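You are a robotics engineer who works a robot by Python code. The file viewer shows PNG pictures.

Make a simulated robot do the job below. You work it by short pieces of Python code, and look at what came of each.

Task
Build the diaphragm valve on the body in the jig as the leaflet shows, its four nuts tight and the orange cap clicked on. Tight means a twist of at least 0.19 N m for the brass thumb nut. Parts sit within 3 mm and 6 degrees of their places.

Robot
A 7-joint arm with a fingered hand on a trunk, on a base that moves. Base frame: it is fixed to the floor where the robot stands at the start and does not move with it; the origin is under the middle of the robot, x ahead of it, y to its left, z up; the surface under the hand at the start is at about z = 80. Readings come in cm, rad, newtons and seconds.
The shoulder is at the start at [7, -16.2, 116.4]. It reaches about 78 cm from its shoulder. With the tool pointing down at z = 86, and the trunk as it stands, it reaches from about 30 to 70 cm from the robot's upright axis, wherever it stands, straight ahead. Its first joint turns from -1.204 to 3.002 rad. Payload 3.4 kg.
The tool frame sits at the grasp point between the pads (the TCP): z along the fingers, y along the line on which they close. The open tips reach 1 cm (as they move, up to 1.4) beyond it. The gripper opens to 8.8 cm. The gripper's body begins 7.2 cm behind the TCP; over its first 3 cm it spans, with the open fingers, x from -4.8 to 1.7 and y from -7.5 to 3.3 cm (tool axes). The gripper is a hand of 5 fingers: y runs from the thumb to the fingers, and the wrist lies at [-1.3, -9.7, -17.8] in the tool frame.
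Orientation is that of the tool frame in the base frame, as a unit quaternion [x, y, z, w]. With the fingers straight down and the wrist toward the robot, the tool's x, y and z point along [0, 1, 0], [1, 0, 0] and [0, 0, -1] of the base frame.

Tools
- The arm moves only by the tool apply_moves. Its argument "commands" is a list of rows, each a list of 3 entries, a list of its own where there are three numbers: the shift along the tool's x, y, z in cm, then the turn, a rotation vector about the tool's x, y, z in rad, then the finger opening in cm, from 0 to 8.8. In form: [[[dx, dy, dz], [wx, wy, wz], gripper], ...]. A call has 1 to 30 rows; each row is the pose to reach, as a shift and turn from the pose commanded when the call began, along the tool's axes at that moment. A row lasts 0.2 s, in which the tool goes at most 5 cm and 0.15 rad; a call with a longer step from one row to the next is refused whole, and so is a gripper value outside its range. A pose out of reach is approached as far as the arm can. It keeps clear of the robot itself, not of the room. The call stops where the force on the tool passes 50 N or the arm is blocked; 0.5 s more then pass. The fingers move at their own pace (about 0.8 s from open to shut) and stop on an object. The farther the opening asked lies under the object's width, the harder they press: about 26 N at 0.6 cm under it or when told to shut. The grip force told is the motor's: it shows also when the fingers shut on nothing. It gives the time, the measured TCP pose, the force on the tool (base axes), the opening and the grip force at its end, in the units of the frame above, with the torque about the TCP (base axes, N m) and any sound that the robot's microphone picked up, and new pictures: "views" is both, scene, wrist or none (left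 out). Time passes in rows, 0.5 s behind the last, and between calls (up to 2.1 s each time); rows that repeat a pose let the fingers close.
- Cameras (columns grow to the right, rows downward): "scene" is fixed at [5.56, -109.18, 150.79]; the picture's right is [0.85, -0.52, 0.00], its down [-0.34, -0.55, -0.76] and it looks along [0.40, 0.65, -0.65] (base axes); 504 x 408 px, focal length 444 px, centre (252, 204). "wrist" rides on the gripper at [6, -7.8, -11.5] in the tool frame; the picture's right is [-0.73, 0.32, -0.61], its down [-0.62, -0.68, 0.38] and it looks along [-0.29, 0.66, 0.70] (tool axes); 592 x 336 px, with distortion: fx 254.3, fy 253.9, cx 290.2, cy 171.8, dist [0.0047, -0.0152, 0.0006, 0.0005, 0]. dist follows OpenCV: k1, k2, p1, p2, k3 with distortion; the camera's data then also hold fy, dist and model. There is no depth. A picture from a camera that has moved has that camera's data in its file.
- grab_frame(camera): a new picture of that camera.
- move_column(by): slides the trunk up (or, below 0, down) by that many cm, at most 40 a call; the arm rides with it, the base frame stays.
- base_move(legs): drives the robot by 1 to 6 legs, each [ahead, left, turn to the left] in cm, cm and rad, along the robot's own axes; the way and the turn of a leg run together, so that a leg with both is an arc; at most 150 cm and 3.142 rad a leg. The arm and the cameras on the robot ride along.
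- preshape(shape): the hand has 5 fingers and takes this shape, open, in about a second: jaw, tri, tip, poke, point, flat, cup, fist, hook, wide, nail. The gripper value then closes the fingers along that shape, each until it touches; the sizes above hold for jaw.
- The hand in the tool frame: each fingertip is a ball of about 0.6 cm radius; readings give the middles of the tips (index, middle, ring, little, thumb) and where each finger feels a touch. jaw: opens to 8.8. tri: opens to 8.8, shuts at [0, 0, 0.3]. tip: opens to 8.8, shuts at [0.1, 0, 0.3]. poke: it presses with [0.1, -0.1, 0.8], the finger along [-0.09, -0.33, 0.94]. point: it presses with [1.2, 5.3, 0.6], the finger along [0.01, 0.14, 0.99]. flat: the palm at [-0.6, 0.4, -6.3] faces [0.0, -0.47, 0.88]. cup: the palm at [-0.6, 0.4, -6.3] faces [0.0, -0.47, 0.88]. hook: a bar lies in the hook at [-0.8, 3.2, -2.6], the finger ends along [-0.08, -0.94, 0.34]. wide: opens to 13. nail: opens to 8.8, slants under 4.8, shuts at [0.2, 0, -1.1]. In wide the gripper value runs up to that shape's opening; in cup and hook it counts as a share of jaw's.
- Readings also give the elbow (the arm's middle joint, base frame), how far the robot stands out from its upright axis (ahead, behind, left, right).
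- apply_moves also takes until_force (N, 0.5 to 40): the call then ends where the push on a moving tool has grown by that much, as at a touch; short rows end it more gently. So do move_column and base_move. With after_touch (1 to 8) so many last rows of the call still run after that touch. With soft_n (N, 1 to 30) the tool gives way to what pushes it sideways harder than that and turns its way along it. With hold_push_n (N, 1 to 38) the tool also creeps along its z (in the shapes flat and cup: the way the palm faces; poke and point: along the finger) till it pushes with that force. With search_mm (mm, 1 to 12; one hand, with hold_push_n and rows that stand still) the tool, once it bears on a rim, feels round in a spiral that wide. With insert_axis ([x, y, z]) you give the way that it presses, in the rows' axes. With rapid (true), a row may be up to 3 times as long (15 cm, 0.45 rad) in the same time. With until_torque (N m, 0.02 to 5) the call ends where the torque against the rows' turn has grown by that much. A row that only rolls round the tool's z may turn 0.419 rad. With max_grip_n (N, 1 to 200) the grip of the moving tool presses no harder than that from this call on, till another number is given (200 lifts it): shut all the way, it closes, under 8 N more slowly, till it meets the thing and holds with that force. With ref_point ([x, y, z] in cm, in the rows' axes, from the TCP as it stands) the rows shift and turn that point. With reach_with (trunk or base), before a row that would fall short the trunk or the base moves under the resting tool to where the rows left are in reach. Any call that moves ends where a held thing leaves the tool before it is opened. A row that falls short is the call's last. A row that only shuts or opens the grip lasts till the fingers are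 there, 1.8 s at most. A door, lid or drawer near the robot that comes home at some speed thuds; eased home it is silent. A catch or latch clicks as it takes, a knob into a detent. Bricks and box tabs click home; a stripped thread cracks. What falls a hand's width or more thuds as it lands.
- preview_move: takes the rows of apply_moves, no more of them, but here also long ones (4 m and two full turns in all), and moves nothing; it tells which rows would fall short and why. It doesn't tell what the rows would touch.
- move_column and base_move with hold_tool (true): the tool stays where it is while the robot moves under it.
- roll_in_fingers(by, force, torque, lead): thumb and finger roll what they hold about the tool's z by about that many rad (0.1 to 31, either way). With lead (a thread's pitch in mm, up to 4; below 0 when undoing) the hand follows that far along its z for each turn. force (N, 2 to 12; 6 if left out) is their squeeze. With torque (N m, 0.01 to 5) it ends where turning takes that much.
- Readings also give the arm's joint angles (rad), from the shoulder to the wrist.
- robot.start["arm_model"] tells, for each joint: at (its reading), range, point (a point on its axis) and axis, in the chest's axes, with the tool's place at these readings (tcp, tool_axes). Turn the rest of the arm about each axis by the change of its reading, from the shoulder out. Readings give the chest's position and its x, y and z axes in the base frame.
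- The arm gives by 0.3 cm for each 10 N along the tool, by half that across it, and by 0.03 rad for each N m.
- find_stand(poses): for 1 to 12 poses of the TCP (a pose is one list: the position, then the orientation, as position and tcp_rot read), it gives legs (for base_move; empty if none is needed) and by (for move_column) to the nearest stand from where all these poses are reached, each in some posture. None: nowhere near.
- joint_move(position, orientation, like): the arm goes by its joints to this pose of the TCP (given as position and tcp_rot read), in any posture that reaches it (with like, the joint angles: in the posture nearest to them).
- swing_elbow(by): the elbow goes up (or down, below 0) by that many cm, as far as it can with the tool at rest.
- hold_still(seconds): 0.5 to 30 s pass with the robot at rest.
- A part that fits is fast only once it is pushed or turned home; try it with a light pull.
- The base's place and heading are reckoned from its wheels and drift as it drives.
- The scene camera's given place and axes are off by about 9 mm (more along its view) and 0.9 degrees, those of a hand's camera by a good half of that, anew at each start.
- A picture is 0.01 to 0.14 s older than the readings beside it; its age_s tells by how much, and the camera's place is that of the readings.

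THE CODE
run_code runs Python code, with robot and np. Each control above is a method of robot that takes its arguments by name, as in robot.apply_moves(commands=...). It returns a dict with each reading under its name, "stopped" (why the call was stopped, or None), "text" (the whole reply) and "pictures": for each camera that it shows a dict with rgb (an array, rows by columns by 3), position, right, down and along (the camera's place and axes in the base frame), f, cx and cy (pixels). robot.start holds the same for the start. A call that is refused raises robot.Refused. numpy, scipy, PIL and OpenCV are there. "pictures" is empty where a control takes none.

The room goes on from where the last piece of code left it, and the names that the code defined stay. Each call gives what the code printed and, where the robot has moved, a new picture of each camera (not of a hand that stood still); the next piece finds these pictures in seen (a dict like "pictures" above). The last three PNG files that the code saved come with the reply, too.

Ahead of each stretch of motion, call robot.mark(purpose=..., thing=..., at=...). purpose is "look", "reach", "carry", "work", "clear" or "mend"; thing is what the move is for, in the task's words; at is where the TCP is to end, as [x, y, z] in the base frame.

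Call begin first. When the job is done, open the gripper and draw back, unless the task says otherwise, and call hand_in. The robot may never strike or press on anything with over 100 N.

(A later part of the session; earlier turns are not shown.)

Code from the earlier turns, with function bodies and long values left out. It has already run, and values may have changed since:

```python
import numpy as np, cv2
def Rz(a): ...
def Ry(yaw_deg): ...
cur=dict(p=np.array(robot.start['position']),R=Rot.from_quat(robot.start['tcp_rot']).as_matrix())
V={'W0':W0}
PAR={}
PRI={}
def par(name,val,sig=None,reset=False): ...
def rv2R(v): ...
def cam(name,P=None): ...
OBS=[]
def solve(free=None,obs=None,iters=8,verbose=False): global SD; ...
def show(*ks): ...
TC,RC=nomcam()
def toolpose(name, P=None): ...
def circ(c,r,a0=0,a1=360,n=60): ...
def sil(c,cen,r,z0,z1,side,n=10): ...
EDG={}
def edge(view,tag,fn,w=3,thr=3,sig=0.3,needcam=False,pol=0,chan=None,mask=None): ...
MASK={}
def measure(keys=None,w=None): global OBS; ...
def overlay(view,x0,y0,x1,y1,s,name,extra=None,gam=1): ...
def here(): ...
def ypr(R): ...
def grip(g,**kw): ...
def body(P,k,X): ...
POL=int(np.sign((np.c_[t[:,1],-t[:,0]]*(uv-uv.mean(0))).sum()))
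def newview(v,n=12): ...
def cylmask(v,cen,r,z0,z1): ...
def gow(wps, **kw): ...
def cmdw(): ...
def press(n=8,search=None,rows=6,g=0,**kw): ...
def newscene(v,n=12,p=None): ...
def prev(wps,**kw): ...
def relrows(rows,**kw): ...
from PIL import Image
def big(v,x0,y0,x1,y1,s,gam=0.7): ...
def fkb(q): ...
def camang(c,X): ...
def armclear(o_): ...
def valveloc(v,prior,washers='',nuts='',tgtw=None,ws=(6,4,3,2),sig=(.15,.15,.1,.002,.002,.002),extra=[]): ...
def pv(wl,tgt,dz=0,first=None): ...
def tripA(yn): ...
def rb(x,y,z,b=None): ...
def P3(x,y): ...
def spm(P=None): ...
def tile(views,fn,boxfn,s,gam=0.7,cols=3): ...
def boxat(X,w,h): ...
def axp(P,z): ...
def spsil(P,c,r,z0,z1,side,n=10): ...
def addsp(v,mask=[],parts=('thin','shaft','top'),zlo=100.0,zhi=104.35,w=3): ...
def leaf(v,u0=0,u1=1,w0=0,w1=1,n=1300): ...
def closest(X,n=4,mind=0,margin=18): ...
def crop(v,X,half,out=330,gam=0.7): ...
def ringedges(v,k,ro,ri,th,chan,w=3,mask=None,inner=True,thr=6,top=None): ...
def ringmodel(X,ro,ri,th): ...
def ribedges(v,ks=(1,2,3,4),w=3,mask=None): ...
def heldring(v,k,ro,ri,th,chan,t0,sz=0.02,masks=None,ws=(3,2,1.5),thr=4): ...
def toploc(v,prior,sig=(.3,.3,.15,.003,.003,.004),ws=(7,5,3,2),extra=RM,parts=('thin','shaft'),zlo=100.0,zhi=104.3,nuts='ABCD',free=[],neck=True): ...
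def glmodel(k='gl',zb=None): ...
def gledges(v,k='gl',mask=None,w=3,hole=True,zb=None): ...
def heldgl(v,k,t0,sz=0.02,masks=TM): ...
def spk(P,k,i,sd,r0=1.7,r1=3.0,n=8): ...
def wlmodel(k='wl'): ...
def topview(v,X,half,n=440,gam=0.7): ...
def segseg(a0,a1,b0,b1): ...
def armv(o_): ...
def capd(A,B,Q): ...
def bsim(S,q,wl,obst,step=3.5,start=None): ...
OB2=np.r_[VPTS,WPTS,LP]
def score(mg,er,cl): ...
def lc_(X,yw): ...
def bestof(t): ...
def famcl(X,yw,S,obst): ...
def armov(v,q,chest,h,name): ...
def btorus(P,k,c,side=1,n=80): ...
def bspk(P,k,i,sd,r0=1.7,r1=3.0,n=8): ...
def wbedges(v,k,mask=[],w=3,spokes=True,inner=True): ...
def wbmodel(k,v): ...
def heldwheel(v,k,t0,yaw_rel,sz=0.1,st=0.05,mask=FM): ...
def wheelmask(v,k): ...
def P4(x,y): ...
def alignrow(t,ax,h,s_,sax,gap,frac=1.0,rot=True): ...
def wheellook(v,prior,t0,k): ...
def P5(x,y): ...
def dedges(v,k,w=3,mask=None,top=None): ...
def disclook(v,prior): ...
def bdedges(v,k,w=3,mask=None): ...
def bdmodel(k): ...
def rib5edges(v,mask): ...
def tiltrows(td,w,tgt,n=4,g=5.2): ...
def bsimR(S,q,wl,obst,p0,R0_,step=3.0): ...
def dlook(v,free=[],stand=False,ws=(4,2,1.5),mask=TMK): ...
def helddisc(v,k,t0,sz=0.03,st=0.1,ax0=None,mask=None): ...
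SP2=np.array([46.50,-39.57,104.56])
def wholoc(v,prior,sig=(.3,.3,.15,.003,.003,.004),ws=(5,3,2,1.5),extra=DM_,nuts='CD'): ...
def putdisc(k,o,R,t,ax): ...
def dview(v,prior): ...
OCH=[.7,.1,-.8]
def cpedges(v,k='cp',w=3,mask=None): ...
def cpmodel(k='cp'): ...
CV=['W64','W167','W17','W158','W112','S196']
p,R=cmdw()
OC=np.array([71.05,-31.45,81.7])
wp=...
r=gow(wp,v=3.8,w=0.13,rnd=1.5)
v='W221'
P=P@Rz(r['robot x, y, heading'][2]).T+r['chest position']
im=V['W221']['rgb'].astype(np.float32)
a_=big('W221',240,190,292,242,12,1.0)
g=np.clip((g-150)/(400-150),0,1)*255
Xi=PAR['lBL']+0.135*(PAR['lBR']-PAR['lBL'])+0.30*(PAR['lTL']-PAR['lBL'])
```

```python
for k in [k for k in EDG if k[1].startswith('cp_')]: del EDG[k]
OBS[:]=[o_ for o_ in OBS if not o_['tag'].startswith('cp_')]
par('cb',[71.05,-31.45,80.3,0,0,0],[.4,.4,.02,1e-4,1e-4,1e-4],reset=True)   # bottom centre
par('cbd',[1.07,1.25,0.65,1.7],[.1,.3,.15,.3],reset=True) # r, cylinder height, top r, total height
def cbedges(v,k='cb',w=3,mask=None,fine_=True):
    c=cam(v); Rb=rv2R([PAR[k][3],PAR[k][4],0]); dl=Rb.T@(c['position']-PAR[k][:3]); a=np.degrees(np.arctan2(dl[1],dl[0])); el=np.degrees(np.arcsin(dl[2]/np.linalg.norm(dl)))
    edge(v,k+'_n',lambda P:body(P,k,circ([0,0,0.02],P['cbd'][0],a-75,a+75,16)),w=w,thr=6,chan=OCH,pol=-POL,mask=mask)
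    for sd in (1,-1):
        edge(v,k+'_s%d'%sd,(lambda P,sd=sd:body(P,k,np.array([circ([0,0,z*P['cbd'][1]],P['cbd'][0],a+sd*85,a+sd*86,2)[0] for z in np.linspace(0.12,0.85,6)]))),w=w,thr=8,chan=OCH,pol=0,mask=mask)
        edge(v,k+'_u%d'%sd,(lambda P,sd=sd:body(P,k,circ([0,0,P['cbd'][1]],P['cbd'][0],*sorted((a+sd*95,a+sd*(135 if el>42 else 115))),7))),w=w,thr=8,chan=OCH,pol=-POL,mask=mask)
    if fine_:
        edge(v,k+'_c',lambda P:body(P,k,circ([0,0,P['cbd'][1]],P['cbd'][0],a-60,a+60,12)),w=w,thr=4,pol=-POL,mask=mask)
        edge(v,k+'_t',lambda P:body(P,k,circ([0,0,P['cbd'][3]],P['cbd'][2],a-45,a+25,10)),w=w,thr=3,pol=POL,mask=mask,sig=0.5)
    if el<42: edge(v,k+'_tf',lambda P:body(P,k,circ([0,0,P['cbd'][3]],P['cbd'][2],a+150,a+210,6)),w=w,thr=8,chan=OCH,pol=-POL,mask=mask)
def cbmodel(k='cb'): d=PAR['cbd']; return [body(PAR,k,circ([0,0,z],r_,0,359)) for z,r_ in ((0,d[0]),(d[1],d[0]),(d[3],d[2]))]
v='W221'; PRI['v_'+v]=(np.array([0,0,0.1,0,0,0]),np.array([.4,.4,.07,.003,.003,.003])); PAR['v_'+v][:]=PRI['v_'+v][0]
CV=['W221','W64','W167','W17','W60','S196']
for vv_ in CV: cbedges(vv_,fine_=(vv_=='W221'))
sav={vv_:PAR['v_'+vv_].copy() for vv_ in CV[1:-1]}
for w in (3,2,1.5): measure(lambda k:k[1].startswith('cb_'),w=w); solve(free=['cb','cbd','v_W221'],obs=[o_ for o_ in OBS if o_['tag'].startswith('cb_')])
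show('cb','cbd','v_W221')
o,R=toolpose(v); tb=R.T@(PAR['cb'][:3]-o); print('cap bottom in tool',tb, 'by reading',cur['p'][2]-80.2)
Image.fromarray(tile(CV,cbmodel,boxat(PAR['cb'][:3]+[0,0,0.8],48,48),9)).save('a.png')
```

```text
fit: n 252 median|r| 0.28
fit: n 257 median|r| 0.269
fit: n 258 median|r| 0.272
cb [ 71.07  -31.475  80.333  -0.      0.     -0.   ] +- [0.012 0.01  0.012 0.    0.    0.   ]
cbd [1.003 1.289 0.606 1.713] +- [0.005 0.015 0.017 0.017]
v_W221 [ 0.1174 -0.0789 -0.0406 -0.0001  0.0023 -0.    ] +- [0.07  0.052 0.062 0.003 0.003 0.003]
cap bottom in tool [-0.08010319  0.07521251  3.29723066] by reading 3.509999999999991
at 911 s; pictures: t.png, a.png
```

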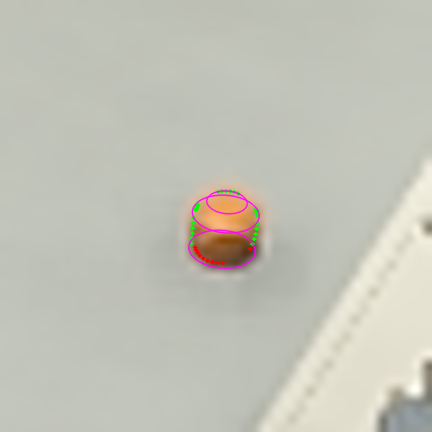

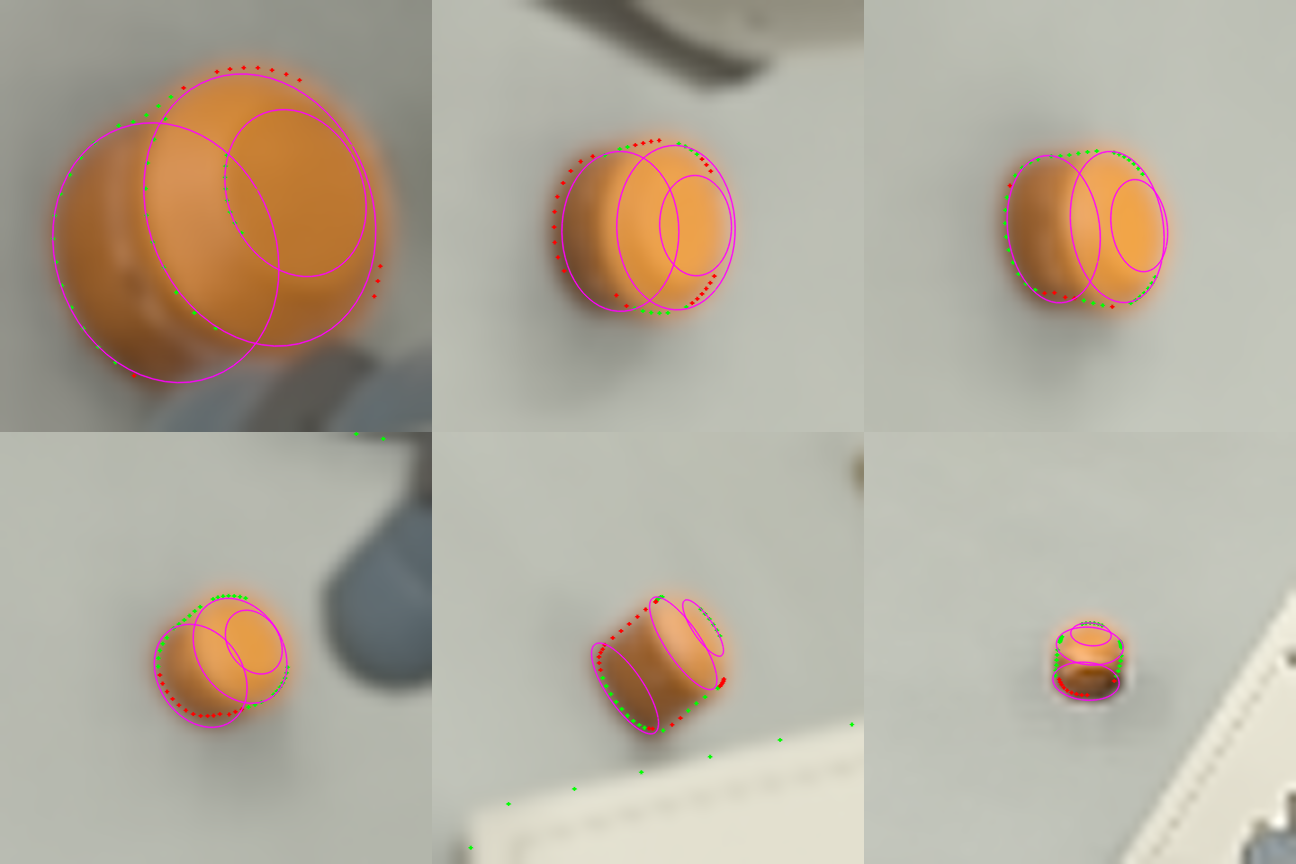

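```python
tb_=TC+(tb-TC)*(3.42-TC[2])/(tb[2]-TC[2]); d=tb_-[-0.1,-0.05,1.17]; print(d)
r=relrows([[[float(d[0]),float(d[1]),float(d[2]*f)],[0,0,0],g] for f,g in ((0.4,3.7),(0.8,3.4),(1,3.2))],until_force=3)
r=grip(0,max_grip_n=6); print(r['fingertips'])
newview('W222',32); v='W222'; PAR['v_'+v][:]=PAR['v_W221']
CM=[np.array([(259,234),(263,217),(281,210),(312,210),(312,250),(259,250)])]
def heldcap(v,k,t0,sz=0.02,st=1e-4,mask=CM):
    o,R=toolpose(v); n0=-(R@[0,0,1.]); w0=np.cross([0,0,1.],n0)
    par(k,[*(o+R@np.array(t0,float)),w0[0],w0[1],0],[.3,.3,sz,st,st,1e-4],reset=True)
    m0=MASK[v]; MASK[v]=mask; cbedges(v,k)
    for w in (3,2,1.5): measure(lambda q:q[0]==v and q[1].startswith(k+'_'),w=w); solve(free=[k])
    MASK[v]=m0; t=R.T@(PAR[k][:3]-o); ax=R.T@(rv2R([PAR[k][3],PAR[k][4],0])@[0,0,-1.]); print('cap bottom',t.round(3),'axis',ax.round(3)); return t,ax
tc,axc=heldcap(v,'hc',[-0.1,-0.05,1.17])
overlay(v,250,170,320,240,13,'a.png',extra=cbmodel('hc'),gam=0.7)
```

```text
[-0.03053948  0.1906956   2.25      ]
t 912.1 p [71.32, -31.51, 81.44] ypr [25.42 -0.03 -0.26] F [-0.8, 0.0, 0.7] M [-0.03, 0.0, 0.0] g 3.12 0.0 stop None
    joints allow a turn about the tool's z of : [1.396, -0.524]
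t 913.3 p [71.36, -31.49, 81.39] ypr [25.42 -0.03 -0.26] F [-0.6, -0.5, 0.2] M [-0.01, -0.02, 0.02] g 1.67 4.9 stop None
    mean force : [0.05, 0.09, -0.03]
    touch : [[0.5, 1.05, 0.34], [-0.69, 1.12, 0.29], None, None, [0.05, -0.95, 0.19]]
    joints allow a turn about the tool's z of : [1.396, -0.524]
[[0.86, 1.36, 0.38], [-0.7, 1.45, 0.27], [-2.1, -0.65, -4.85], [-3.05, -0.76, -5.31], [-0.03, -1.39, 0.17]]
fit: n 35 median|r| 0.156
fit: n 39 median|r| 0.214
fit: n 39 median|r| 0.214
cap bottom [-0.017  0.13   1.164] axis [ 0. -0.  1.]
at 913 s; pictures: scene, wrist, a.png
```

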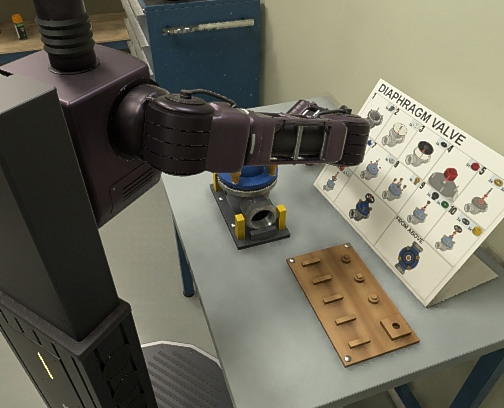

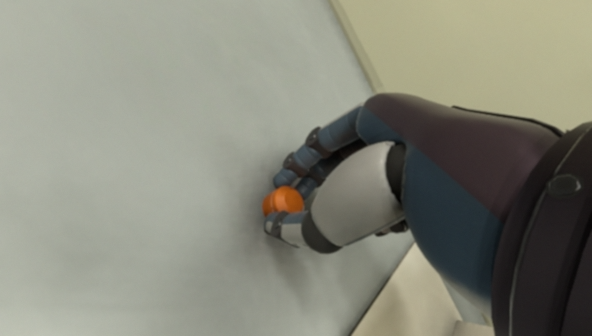

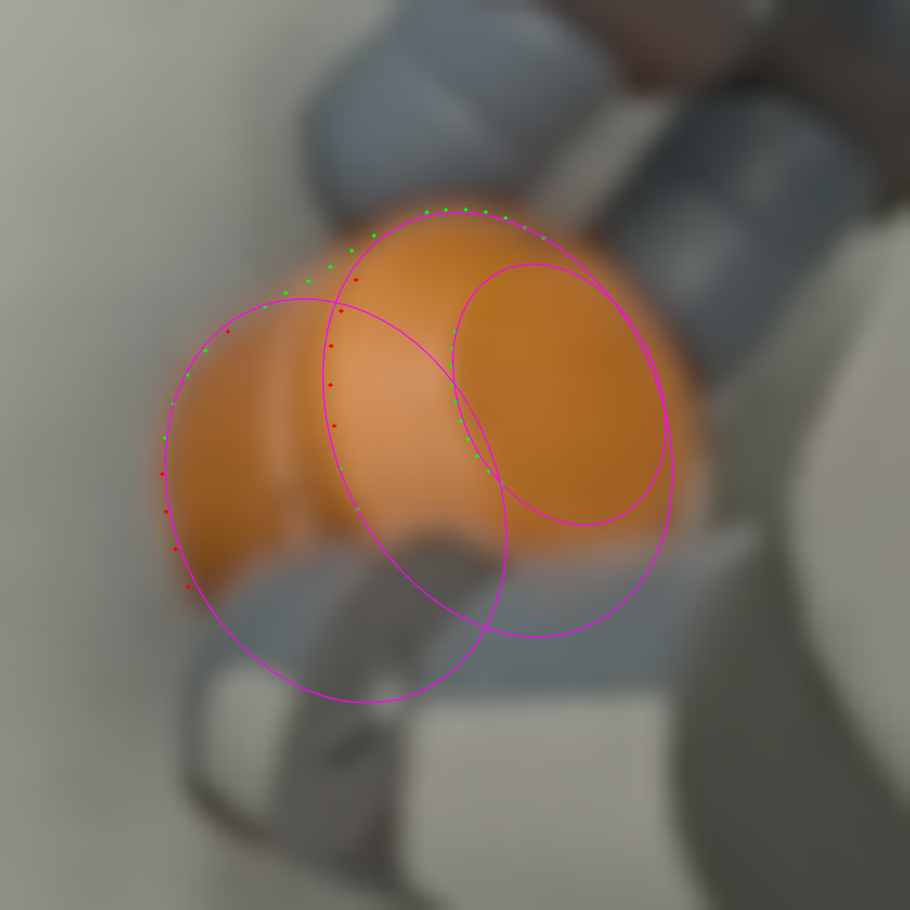

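```python
def cbfar(v,k,mask=None):
    c=cam(v); a=camang(c,PAR[k][:3])
    edge(v,k+'_uf',lambda P:body(P,k,circ([0,0,P['cbd'][1]],P['cbd'][0],a+138,a+222,12)),w=3,thr=8,chan=OCH,pol=-POL,mask=mask)
PRI['cbd']=(np.array([1.08,1.3,0.66,1.72]),np.array([.1,.2,.1,.2])); PAR['cbd'][:]=PRI['cbd'][0]
PRI['v_W221']=(np.array([0,0,0.14,0,0,0]),np.array([.4,.4,.01,.001,.001,.001]))
cbfar('W221','cb'); m0=MASK['W222']; MASK['W222']=CM; cbfar('W222','hc')
for w in (3,2,1.5):
    measure(lambda k:(k[0]=='W221' and k[1].startswith('cb_')) or (k[0]=='W222' and k[1].startswith('hc_')),w=w)
    solve(free=['hc','cbd','v_W221'],obs=[o_ for o_ in OBS if (o_['view']=='W221' and o_['tag'].startswith('cb_')) or (o_['view']=='W222' and o_['tag'].startswith('hc_'))])
MASK['W222']=m0; show('cbd','v_W221')
o,R=toolpose('W222'); tc=R.T@(PAR['hc'][:3]-o); print(tc)
overlay('W222',250,170,320,240,9,'t.png',extra=cbmodel('hc'),gam=0.7); a_=np.array(Image.open('t.png'))
overlay('W221',230,180,300,250,9,'t.png',extra=cbmodel('cb'),gam=0.7); Image.fromarray(np.hstack([a_,np.array(Image.open('t.png'))])).save('a.png')
```

```text
fit: n 109 median|r| 0.126
fit: n 109 median|r| 0.133
fit: n 109 median|r| 0.133
cbd [1.06  1.349 0.679 1.768] +- [0.005 0.013 0.055 0.074]
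v_W221 [-0.081  -0.0347  0.1403  0.0001  0.0001  0.    ] +- [0.024 0.018 0.01  0.001 0.001 0.001]
[-0.07881275  0.0990894   1.16720768]
at 913 s; pictures: t.png, a.png
```

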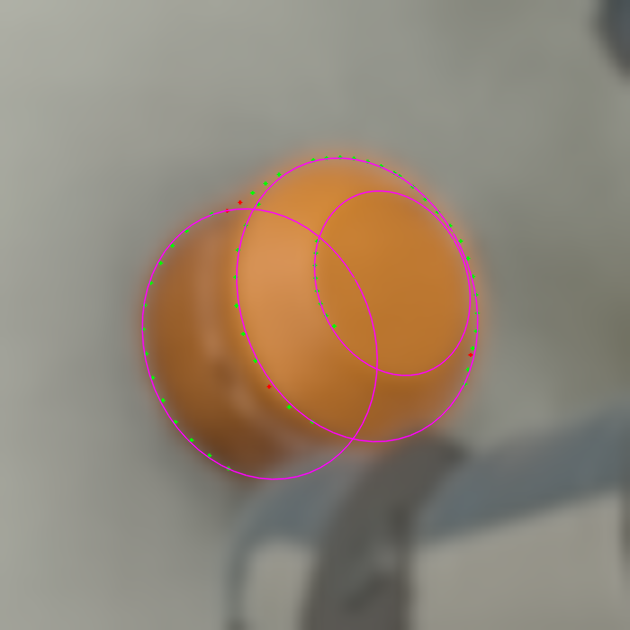

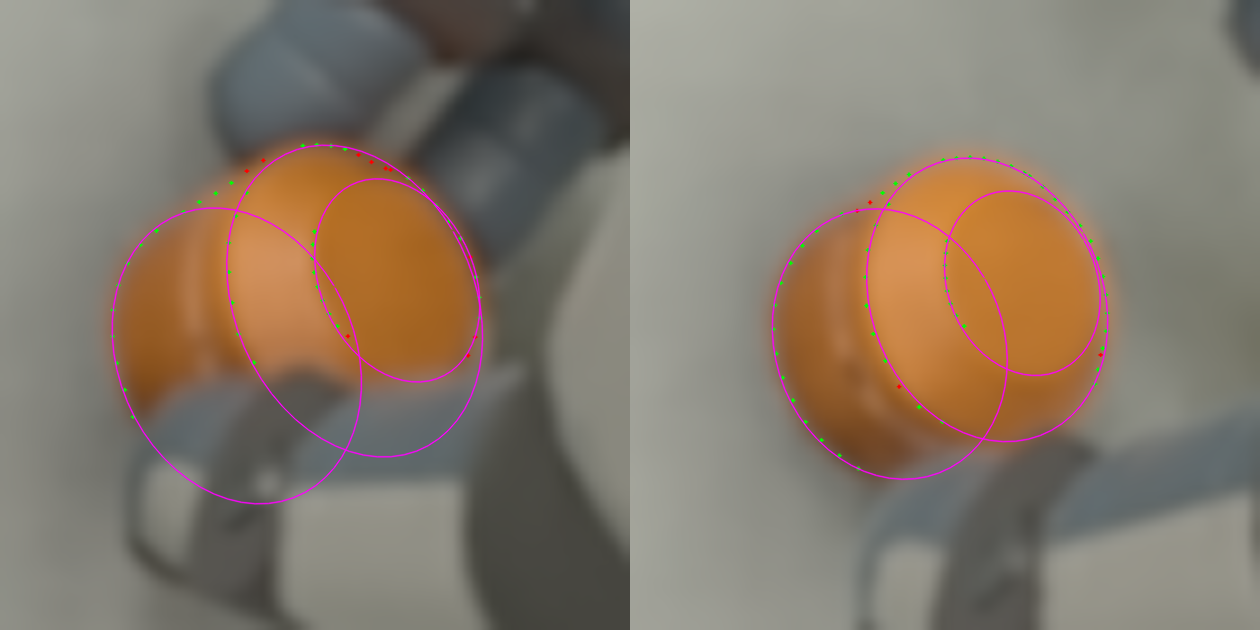

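```python
tc=np.array([-0.11,0.12,1.2]); p,R=cmdw()
robot.mark(purpose='carry',thing='orange cap',at=[46.8,-39.7,104.9])
tgt_=SP2-Ry(123)@tc+[0,0,0.85]+[0.02,0.02,0.12]
wp=[(p+[0,0,0.7],R,0),(p+[0,0,4],R,0),(OC+[-5,0,13],Ry(35),0),(SP2+[9,4,3.2],Ry(100),0),(tgt_+[1.5,0.6,0.5],Ry(123),0),(tgt_,Ry(123),0)]
r=gow(wp,v=3.2,w=0.12,rnd=2.5); print(r['fingertips'])
newview('W223',32); v='W223'
CM2=[np.array([(258,205),(262,185),(280,178),(300,182),(310,205),(310,245),(258,245)])]
DK=lambda v:[cylmask(v,SP2,1.9,103.3,103.8)]
def capview(v,prior,sig=(.15,.15,.1,.002,.002,.002)):
    PRI['v_'+v]=(np.array(prior,float),np.array(sig)); PAR['v_'+v][:]=prior
    o,R=wholoc(v,prior,sig=sig,extra=CM2+DK(v))
    s_=R.T@(SP2-o); print('spindle top in tool',s_.round(3),ypr(R))
    t,ax=heldcap(v,'hc2',tc,sz=0.01)
    m0=MASK[v]; MASK[v]=CM; cbfar(v,'hc2')
    for w in (2,1.5): measure(lambda q:q[0]==v and q[1].startswith('hc2_'),w=w); solve(free=['hc2'],obs=[o_ for o_ in OBS if o_['view']==v])
    MASK[v]=m0; t=R.T@(PAR['hc2'][:3]-o); print('cap bottom',t.round(3),'world',PAR['hc2'][:3].round(2))
    overlay(v,235,165,325,250,7,'t.png',extra=cbmodel('hc2')+[circ(SP2,0.5,0,359)]+ringmodel([SP2[0],SP2[1],103.71],1.78,0.52,0.41),gam=0.8)
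    Image.fromarray(np.hstack([big(v,235,165,325,250,7,0.8),np.array(Image.open('t.png'))])).save('a.png')
    OBS[:]=[o_ for o_ in OBS if not o_['tag'].startswith('hc2_')]
    return s_,t
s_,t2=capview(v,PAR['v_W216'].copy(),sig=(.3,.3,.15,.003,.003,.003))
```

```text
t 917.8 p [46.66, -40.01, 106.49] ypr [123.35   0.11   0.03] F [0.7, -0.6, -0.6] M [-0.02, -0.03, -0.02] g 1.62 6.2 stop None
    touch : [[0.57, 0.87, 0.3], [-0.72, 1.0, 0.29], None, None, [0.0, -0.97, 0.16]]
    joints allow a turn about the tool's z of : [0.698, -1.571]
[[0.79, 1.27, 0.28], [-0.75, 1.42, 0.31], [-2.08, -0.4, -5.59], [-3.13, -0.56, -5.88], [0.05, -1.53, 0.24]]
fit: n 171 median|r| 0.095
fit: n 171 median|r| 0.089
fit: n 243 median|r| 0.143
fit: n 241 median|r| 0.148
v_W223 [-0.1109 -0.0331 -0.2357  0.0018  0.0019  0.0013] +- [0.018 0.019 0.013 0.001 0.001 0.001]
spindle top in tool [-0.367  0.025  1.873] [123.14  -0.05   0.12]
fit: n 34 median|r| 0.214
fit: n 31 median|r| 0.153
fit: n 31 median|r| 0.147
cap bottom [-0.171  0.058  1.2  ] axis [0. 0. 1.]
fit: n 42 median|r| 0.204
fit: n 42 median|r| 0.195
cap bottom [-0.174  0.073  1.197] world [ 46.31 -39.63 105.24]
at 918 s; pictures: scene, wrist, t.png, a.png
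```

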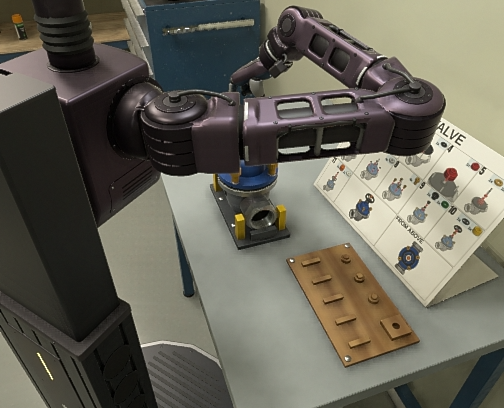

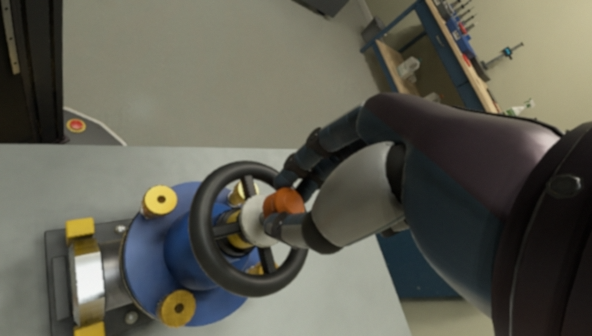

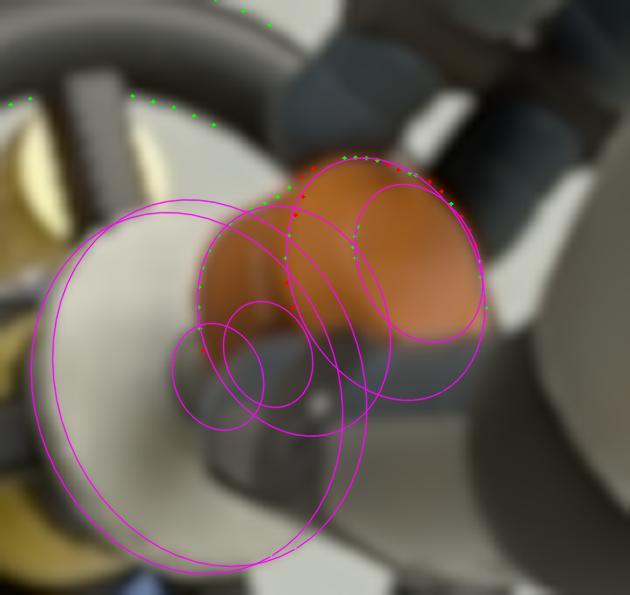

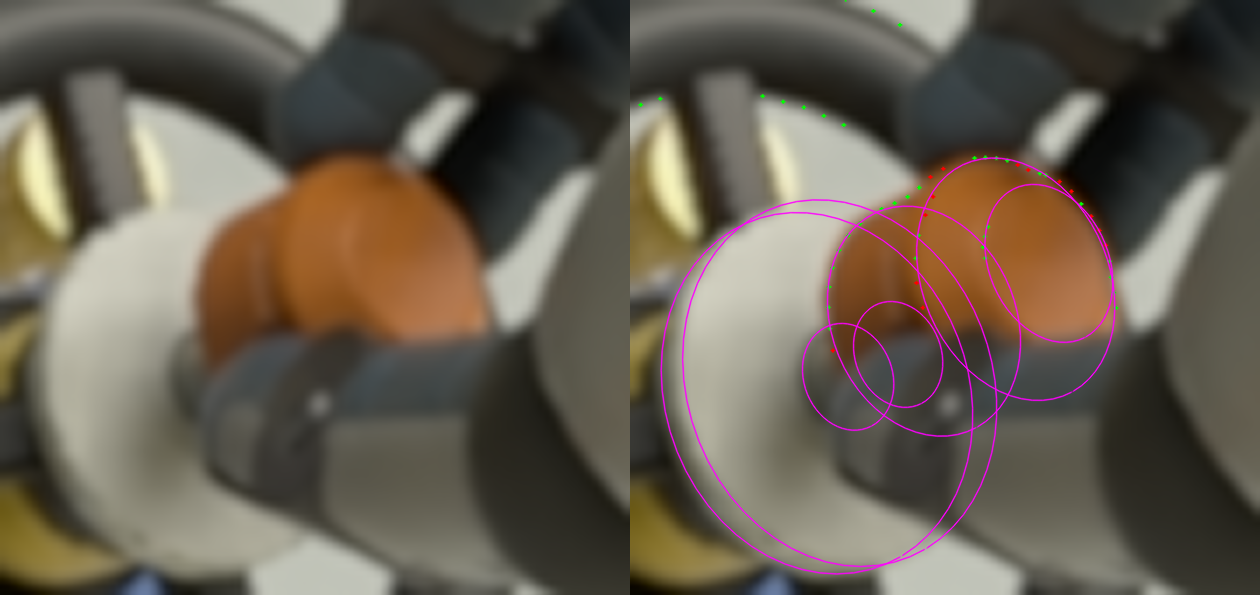

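```python
tc=np.array([-0.17,0.078,1.2]); d=s_-tc
r=relrows([[[float(d[0]),float(d[1]),float(d[2]*0.4)],[0,0,0],0],[[float(d[0]),float(d[1]),float(d[2]-0.17)],[0,0,0],0]],until_force=2.2)
newview('W224',32); s_,t2=capview('W224',PAR['v_W223'].copy())
```

```text
t 918.6 p [46.89, -40.05, 105.97] ypr [123.46   0.08   0.14] F [-0.3, 0.6, -0.3] M [-0.03, -0.01, 0.03] g 1.62 6.3 stop None
    touch : [[0.55, 0.85, 0.28], [-0.7, 0.98, 0.37], None, None, [0.0, -1.0, 0.23]]
    joints allow a turn about the tool's z of : [0.698, -1.571]
fit: n 171 median|r| 0.105
fit: n 171 median|r| 0.102
fit: n 243 median|r| 0.14
fit: n 240 median|r| 0.137
v_W224 [-0.0721 -0.0231 -0.1295  0.0007  0.0013  0.0041] +- [0.017 0.016 0.012 0.001 0.001 0.001]
spindle top in tool [-0.078  0.09   1.381] [123.14   0.     0.32]
fit: n 30 median|r| 0.2
fit: n 31 median|r| 0.185
fit: n 31 median|r| 0.185
cap bottom [-0.163  0.047  1.199] axis [ 0. -0.  1.]
fit: n 42 median|r| 0.231
fit: n 42 median|r| 0.232
cap bottom [-0.171  0.064  1.197] world [ 46.59 -39.54 104.74]
at 919 s; pictures: scene, wrist, t.png, a.png
```

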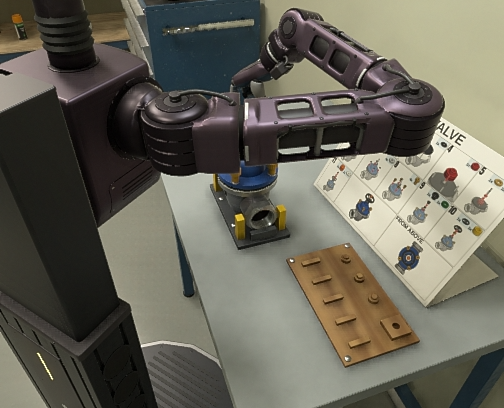

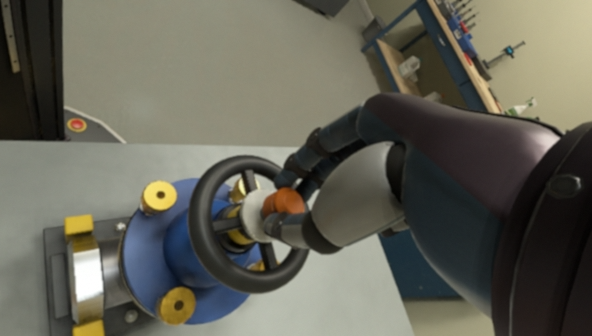

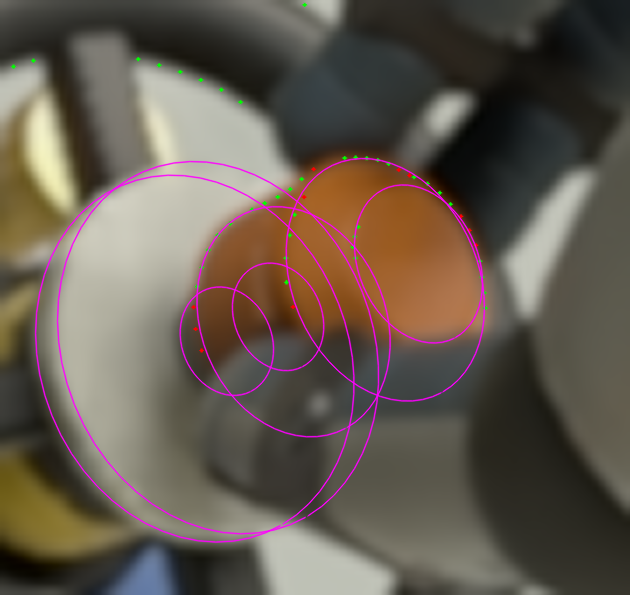

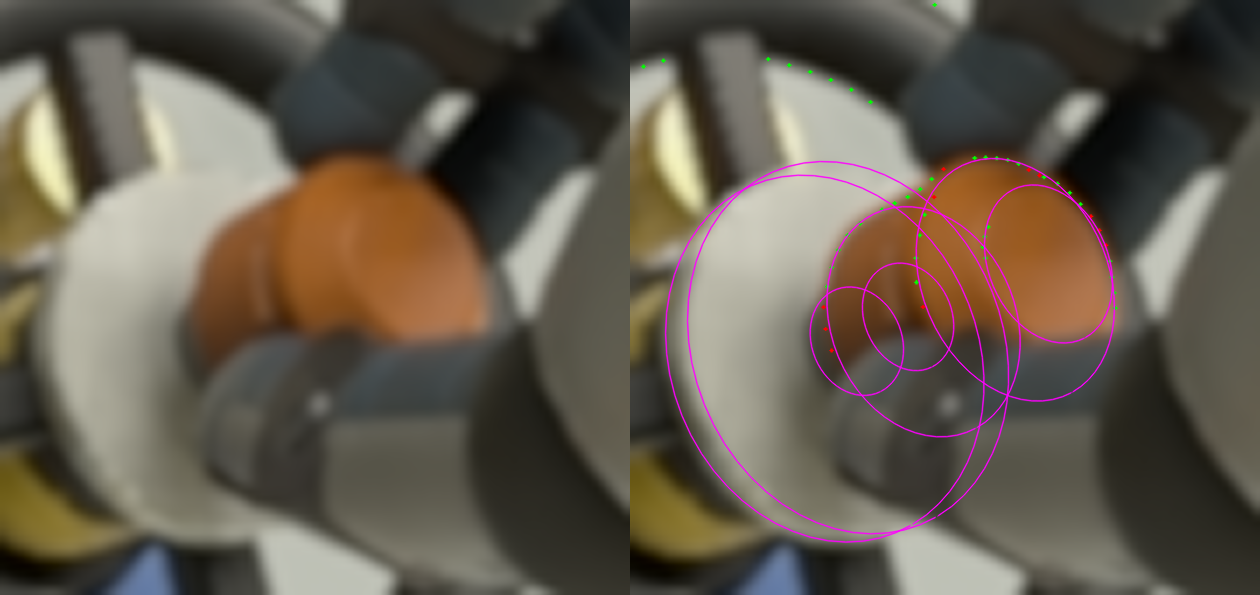

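```python
z0=cur['p'][2]
r=relrows([[[0.07,0.015,z],[0,0,0],0] for z in (0.06,0.18,0.3,0.42,0.56,0.7,0.84,0.98)],until_force=2.5)
print('sank',z0-cur['p'][2]); print(r['text'].split('fingertips')[0][-200:], [k for k in r if 'sound' in k or 'heard' in k])
newview('W225',32); s_,t2=capview('W225',PAR['v_W224'].copy())
```

```text
t 920.4 p [46.94, -39.94, 105.74] ypr [123.24   0.08   0.14] F [0.4, 0.6, 1.3] M [0.0, -0.02, 0.01] g 1.7 5.7 stop stopped in row 6: the force on the tool changed by as much as was asked; the commanded pose now lies on the row's line, as far along as the tool got
    touch : [[0.45, 0.88, 0.3], [-0.71, 1.01, 0.29], None, None, [0.06, -1.09, 0.22]]
    joints allow a turn about the tool's z of : [0.698, -2.269]
    stopped in row 6 : the force on the tool changed by as much as was asked; the commanded pose now lies on the row's line, as far along as the tool got
sank 0.23000000000000398
time: 920.4
position: [46.94, -39.94, 105.74]
tcp_rot: [-0.286, 0.958, -0.001, -0.001]
wrist_force: [0.4, 0.6, 1.3]
moment: [0.0, -0.02, 0.01]
grip_width: 1.7
grasp_force: 5.7
shape: tri
 []
fit: n 169 median|r| 0.142
fit: n 171 median|r| 0.121
fit: n 242 median|r| 0.135
fit: n 240 median|r| 0.14
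v_W225 [ 0.0069 -0.0404 -0.078  -0.0035  0.0021  0.0018] +- [0.016 0.015 0.011 0.001 0.001 0.001]
spindle top in tool [-0.173  0.057  0.999] [123.14   0.31   0.42]
fit: n 29 median|r| 0.506
fit: n 29 median|r| 0.498
fit: n 29 median|r| 0.499
cap bottom [-0.188  0.097  1.2  ] axis [-0.  0.  1.]
fit: n 40 median|r| 0.437
fit: n 40 median|r| 0.46
cap bottom [-0.225  0.126  1.196] world [ 46.51 -39.49 104.36]
at 920 s; pictures: scene, wrist, t.png, a.png
```

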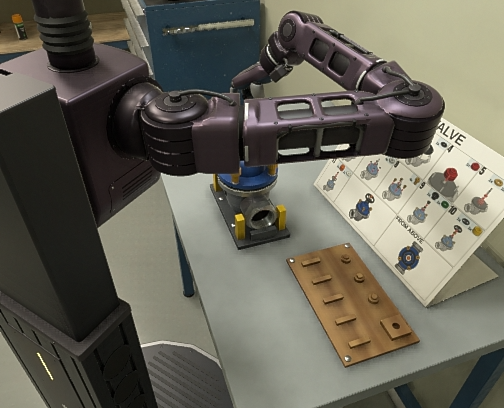

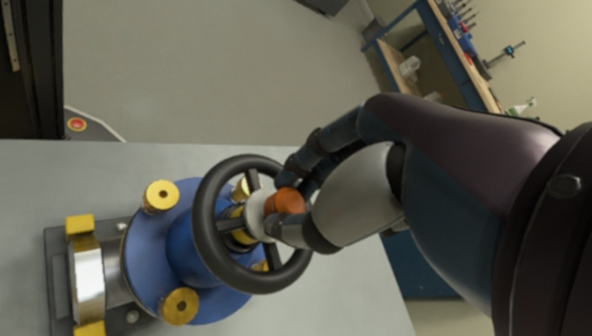

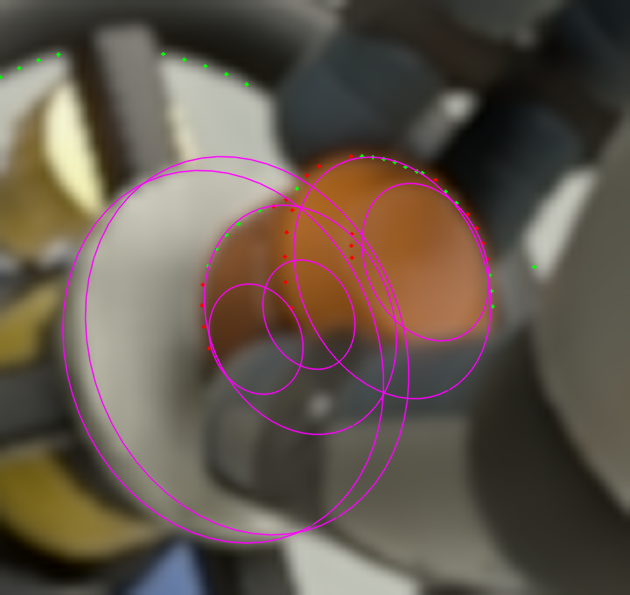

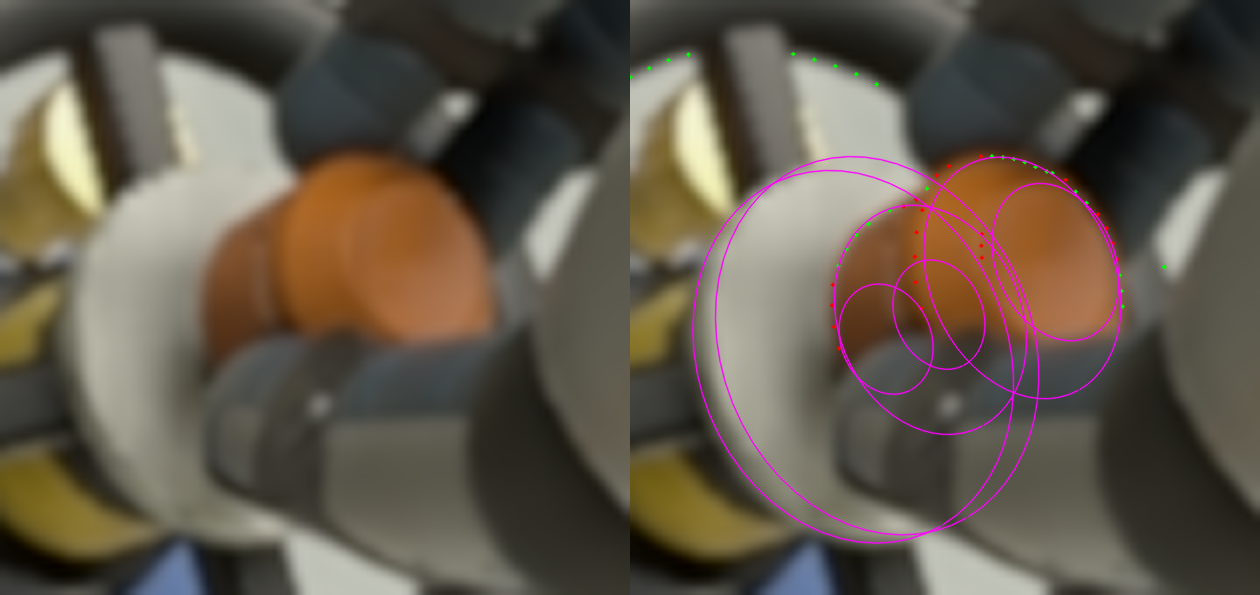

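```python
robot.mark(purpose='work',thing='orange cap',at=[46.9,-39.9,105.0])
r=grip(0,max_grip_n=20); z0=cur['p'][2]
r=press(14,2,6); print(r['text']); print('sank',z0-cur['p'][2])
newview('W226',32); s_,t2=capview('W226',PAR['v_W225'].copy())
```

```text
t 921.2 p [46.96, -39.97, 105.73] ypr [123.24   0.08   0.14] F [0.2, 0.0, 0.3] M [0.0, -0.01, 0.02] g 1.33 20.1 stop None
    mean force : [-0.03, 0.06, 1.13]
    touch : [[0.62, 0.9, 0.32], [-0.69, 1.11, 0.32], None, None, [-0.06, -0.99, 0.21]]
    joints allow a turn about the tool's z of : [0.698, -2.269]
t 925.3 p [46.88, -39.6, 104.58] ypr [123.24  -0.29   0.15] F [0.6, 0.0, 1.7] M [0.02, -0.02, 0.03] g 1.32 20.1 stop stopped in row 6: it sank and bears again, or is held from two sides; the commanded pose is now the measured one
    mean force : [0.45, 0.25, 3.81]
    touch : [[0.52, 0.77, 0.13], [-0.58, 1.12, 0.19], None, None, [0.06, -0.9, 0.11]]
    joints allow a turn about the tool's z of : [0.698, -2.269]
    the tool went since the first touch : [0.02, 0.29, -0.21]
    heard : snap
    stopped in row 6 : it sank and bears again, or is held from two sides; the commanded pose is now the measured one
time: 925.3
position: [46.88, -39.6, 104.58]
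tcp_rot: [-0.286, 0.958, 0.002, -0.002]
wrist_force: [0.6, 0.0, 1.7]
mean force: [0.45, 0.25, 3.81]
moment: [0.02, -0.02, 0.03]
grip_width: 1.32
grasp_force: 20.1
shape: tri
fingertips: [[0.76, 1.11, 0.26], [-0.65, 1.32, 0.2], [-2.13, -0.29, -5.46], [-3.13, -0.56, -5.88], [0.18, -1.23, 0.16]]
touch: [[0.52, 0.77, 0.13], [-0.58, 1.12, 0.19], -, -, [0.06, -0.9, 0.11]]
joint angles: [1.576, 1.038, -1.417, 2.21, 1.988, -1.131, -0.548]
elbow: [52.36, -73.41, 118.78]
joints allow a turn about the tool's z of: [0.698, -2.269]
the tool went since the first touch: [0.02, 0.29, -0.21]
trunk travel left (down, up): [-67.0, 27.0]
robot x, y, heading: [11.31, -47.9, 0.475]
stands out: [42.7, 26.1, 26.1, 47.9]
chest position: [11.26, -48.12, 118.36]
chest axes: [[0.8869, 0.462, -0.0006], [-0.462, 0.8869, 0.0019], [0.0014, -0.0014, 1.0]]
heard: snap
stopped in row 6: it sank and bears again, or is held from two sides; the commanded pose is now the measured one
sank 1.1500000000000057
fit: n 168 median|r| 0.163
fit: n 169 median|r| 0.162
fit: n 234 median|r| 0.195
fit: n 227 median|r| 0.186
v_W226 [ 0.0832 -0.1356 -0.1352  0.0023  0.0052  0.0025] +- [0.017 0.024 0.014 0.001 0.001 0.001]
spindle top in tool [-0.023 -0.096 -0.055] [123.03  -0.45   0.14]
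fit: n 23 median|r| 0.253
fit: n 29 median|r| 0.157
fit: n 29 median|r| 0.146
cap bottom [-0.236  0.395  1.201] axis [ 0. -0.  1.]
fit: n 41 median|r| 0.205
fit: n 41 median|r| 0.202
cap bottom [-0.245  0.41   1.2  ] world [ 46.4  -39.02 103.31]
at 925 s; pictures: scene, wrist, t.png, a.png
```

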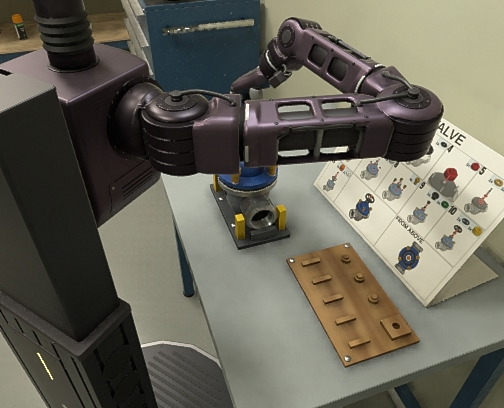

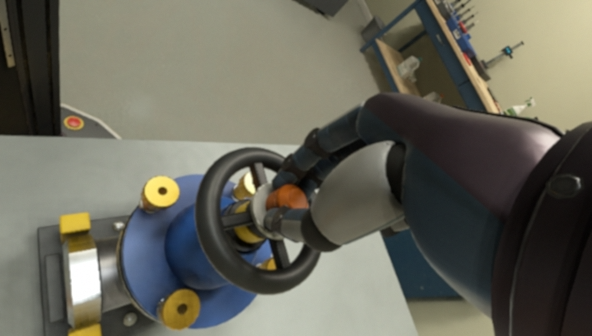

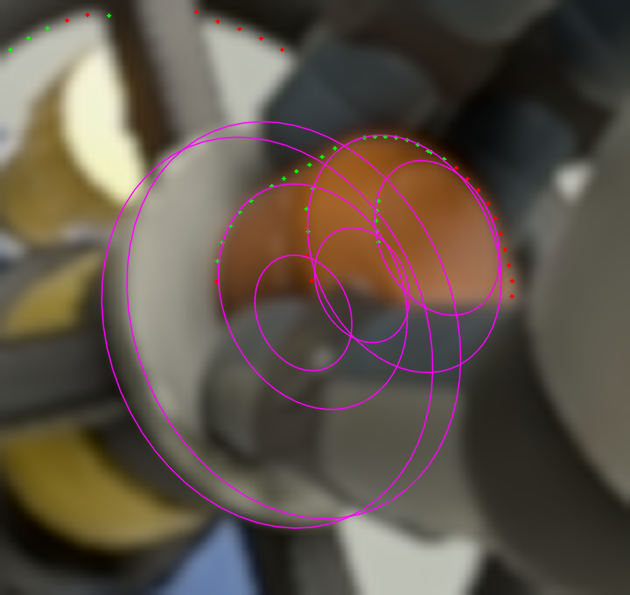

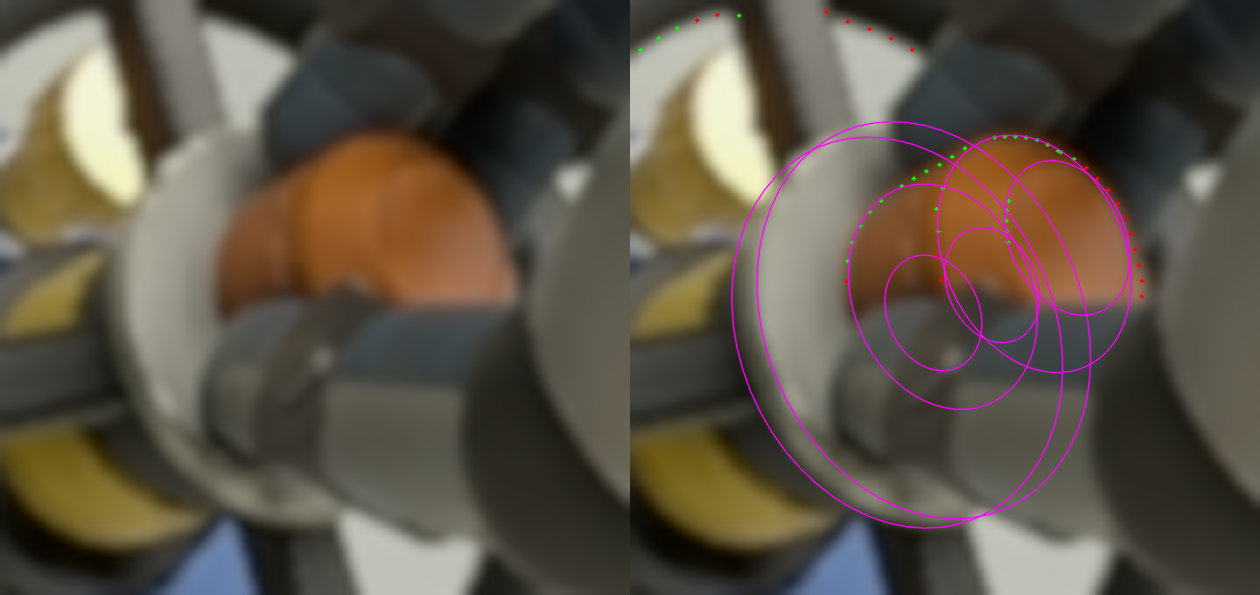

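```python
print(here())
print(PAR['wo'])
```

```text
(array([ 46.74531425, -39.66750863, 104.62204795]), array([[-0.83676987, -0.54755362, -0.00110602],
       [-0.54755435,  0.83676518,  0.00287345],
       [-0.00064789,  0.00301002, -0.99999526]]))
[ 46.50557074 -39.57549469 103.30089455   0.00063638  -0.00086777  -0.21932574]
at 925 s; pictures: none, as the robot has not moved
```

```python
robot.mark(purpose='work',thing='orange cap',at=[float(x) for x in (cur['p']+[0,0,0.2]).round(2)])
print(cur['p'],cur['g'],cur.get('F'))
rows=[[[0,0,-z],[0,0,0],0.0] for z in (0.04,0.08,0.12,0.15,0.18,0.18,0.18,0.18)]
r=relrows(rows,until_force=5.5)
print(r['text'])
```

```text
[ 46.88 -39.6  104.58] 0 None
t 927.1 p [46.76, -39.74, 104.64] ypr [123.24  -0.14   0.08] F [0.0, 0.5, -2.1] M [0.03, 0.02, -0.03] g 1.35 14.5 stop None
    mean force : [0.07, 0.12, -1.69]
    touch : [[0.55, 0.73, 0.22], [-0.82, 1.14, 0.22], None, None, [-0.11, -0.96, 0.01]]
    joints allow a turn about the tool's z of : [0.698, -2.269]
time: 927.1
position: [46.76, -39.74, 104.64]
tcp_rot: [-0.286, 0.958, 0.001, -0.001]
wrist_force: [0.0, 0.5, -2.1]
mean force: [0.07, 0.12, -1.69]
moment: [0.03, 0.02, -0.03]
grip_width: 1.35
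grasp_force: 14.5
shape: tri
fingertips: [[0.69, 1.1, 0.3], [-0.74, 1.36, 0.29], [-2.13, -0.29, -5.46], [-3.13, -0.56, -5.88], [0.01, -1.24, 0.18]]
touch: [[0.55, 0.73, 0.22], [-0.82, 1.14, 0.22], -, -, [-0.11, -0.96, 0.01]]
joint angles: [1.576, 1.04, -1.415, 2.211, 1.99, -1.133, -0.548]
elbow: [52.36, -73.41, 118.78]
joints allow a turn about the tool's z of: [0.698, -2.269]
trunk travel left (down, up): [-67.0, 27.0]
robot x, y, heading: [11.31, -47.9, 0.475]
stands out: [42.6, 26.1, 26.1, 47.9]
chest position: [11.27, -48.12, 118.38]
chest axes: [[0.8869, 0.462, -0.0007], [-0.462, 0.8869, 0.0019], [0.0014, -0.0013, 1.0]]
at 927 s; pictures: scene, wrist
```

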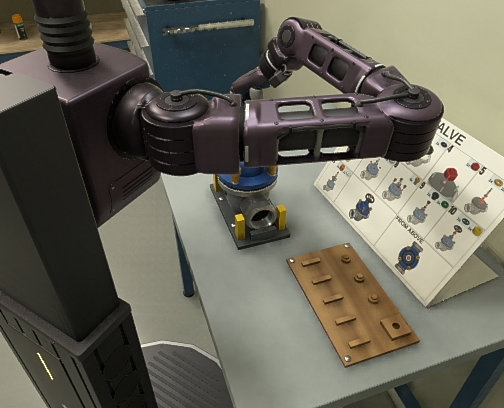

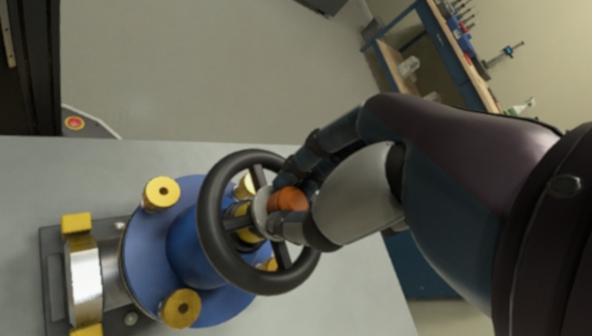

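```python
newview('W227',12)
Image.fromarray(big('W227',190,135,340,305,5,0.7)).save('a.png')
p,R=cmdw(); print(p,ypr(R))
for wps in ([(p+[0,0,3.5],R,3.6),(p+[-3,-8,8],Ry(110),3.6)],[(p+[0,0,3.5],R,3.6),(p+[0,-10,8],Ry(100),3.6)],[(p+[0,0,3.5],R,3.6),(p+[4,-4,8],Ry(123),3.6)],[(p+[0,0,3.5],R,3.6),(p+[6,4,10],Ry(123),3.6)]):
    print(prev(wps)); print('--')
```

```text
[ 46.56472696 -39.32774957 104.76      ] [123.   0.   0.]
every row is in reach
fingertips at the last pose, as now bent (base frame): [[42.8, -46.9, 112.4], [44.1, -46.1, 112.4], [45.9, -47.3, 118.2], [46.9, -47.1, 118.6], [44.3, -48.9, 112.5]]
--
every row is in reach
fingertips at the last pose, as now bent (base frame): [[46.0, -48.7, 112.4], [47.4, -48.2, 112.4], [49.0, -49.6, 118.2], [50.0, -49.6, 118.6], [47.1, -51.0, 112.5]]
--
every row is in reach
fingertips at the last pose, as now bent (base frame): [[49.6, -43.1, 112.4], [50.7, -42.1, 112.4], [52.7, -42.8, 118.2], [53.7, -42.4, 118.6], [51.5, -44.8, 112.5]]
--
every row is in reach
fingertips at the last pose, as now bent (base frame): [[51.6, -35.1, 114.4], [52.7, -34.1, 114.4], [54.7, -34.8, 120.2], [55.6, -34.4, 120.6], [53.5, -36.8, 114.5]]
--
at 927 s; pictures: scene, wrist, a.png
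```

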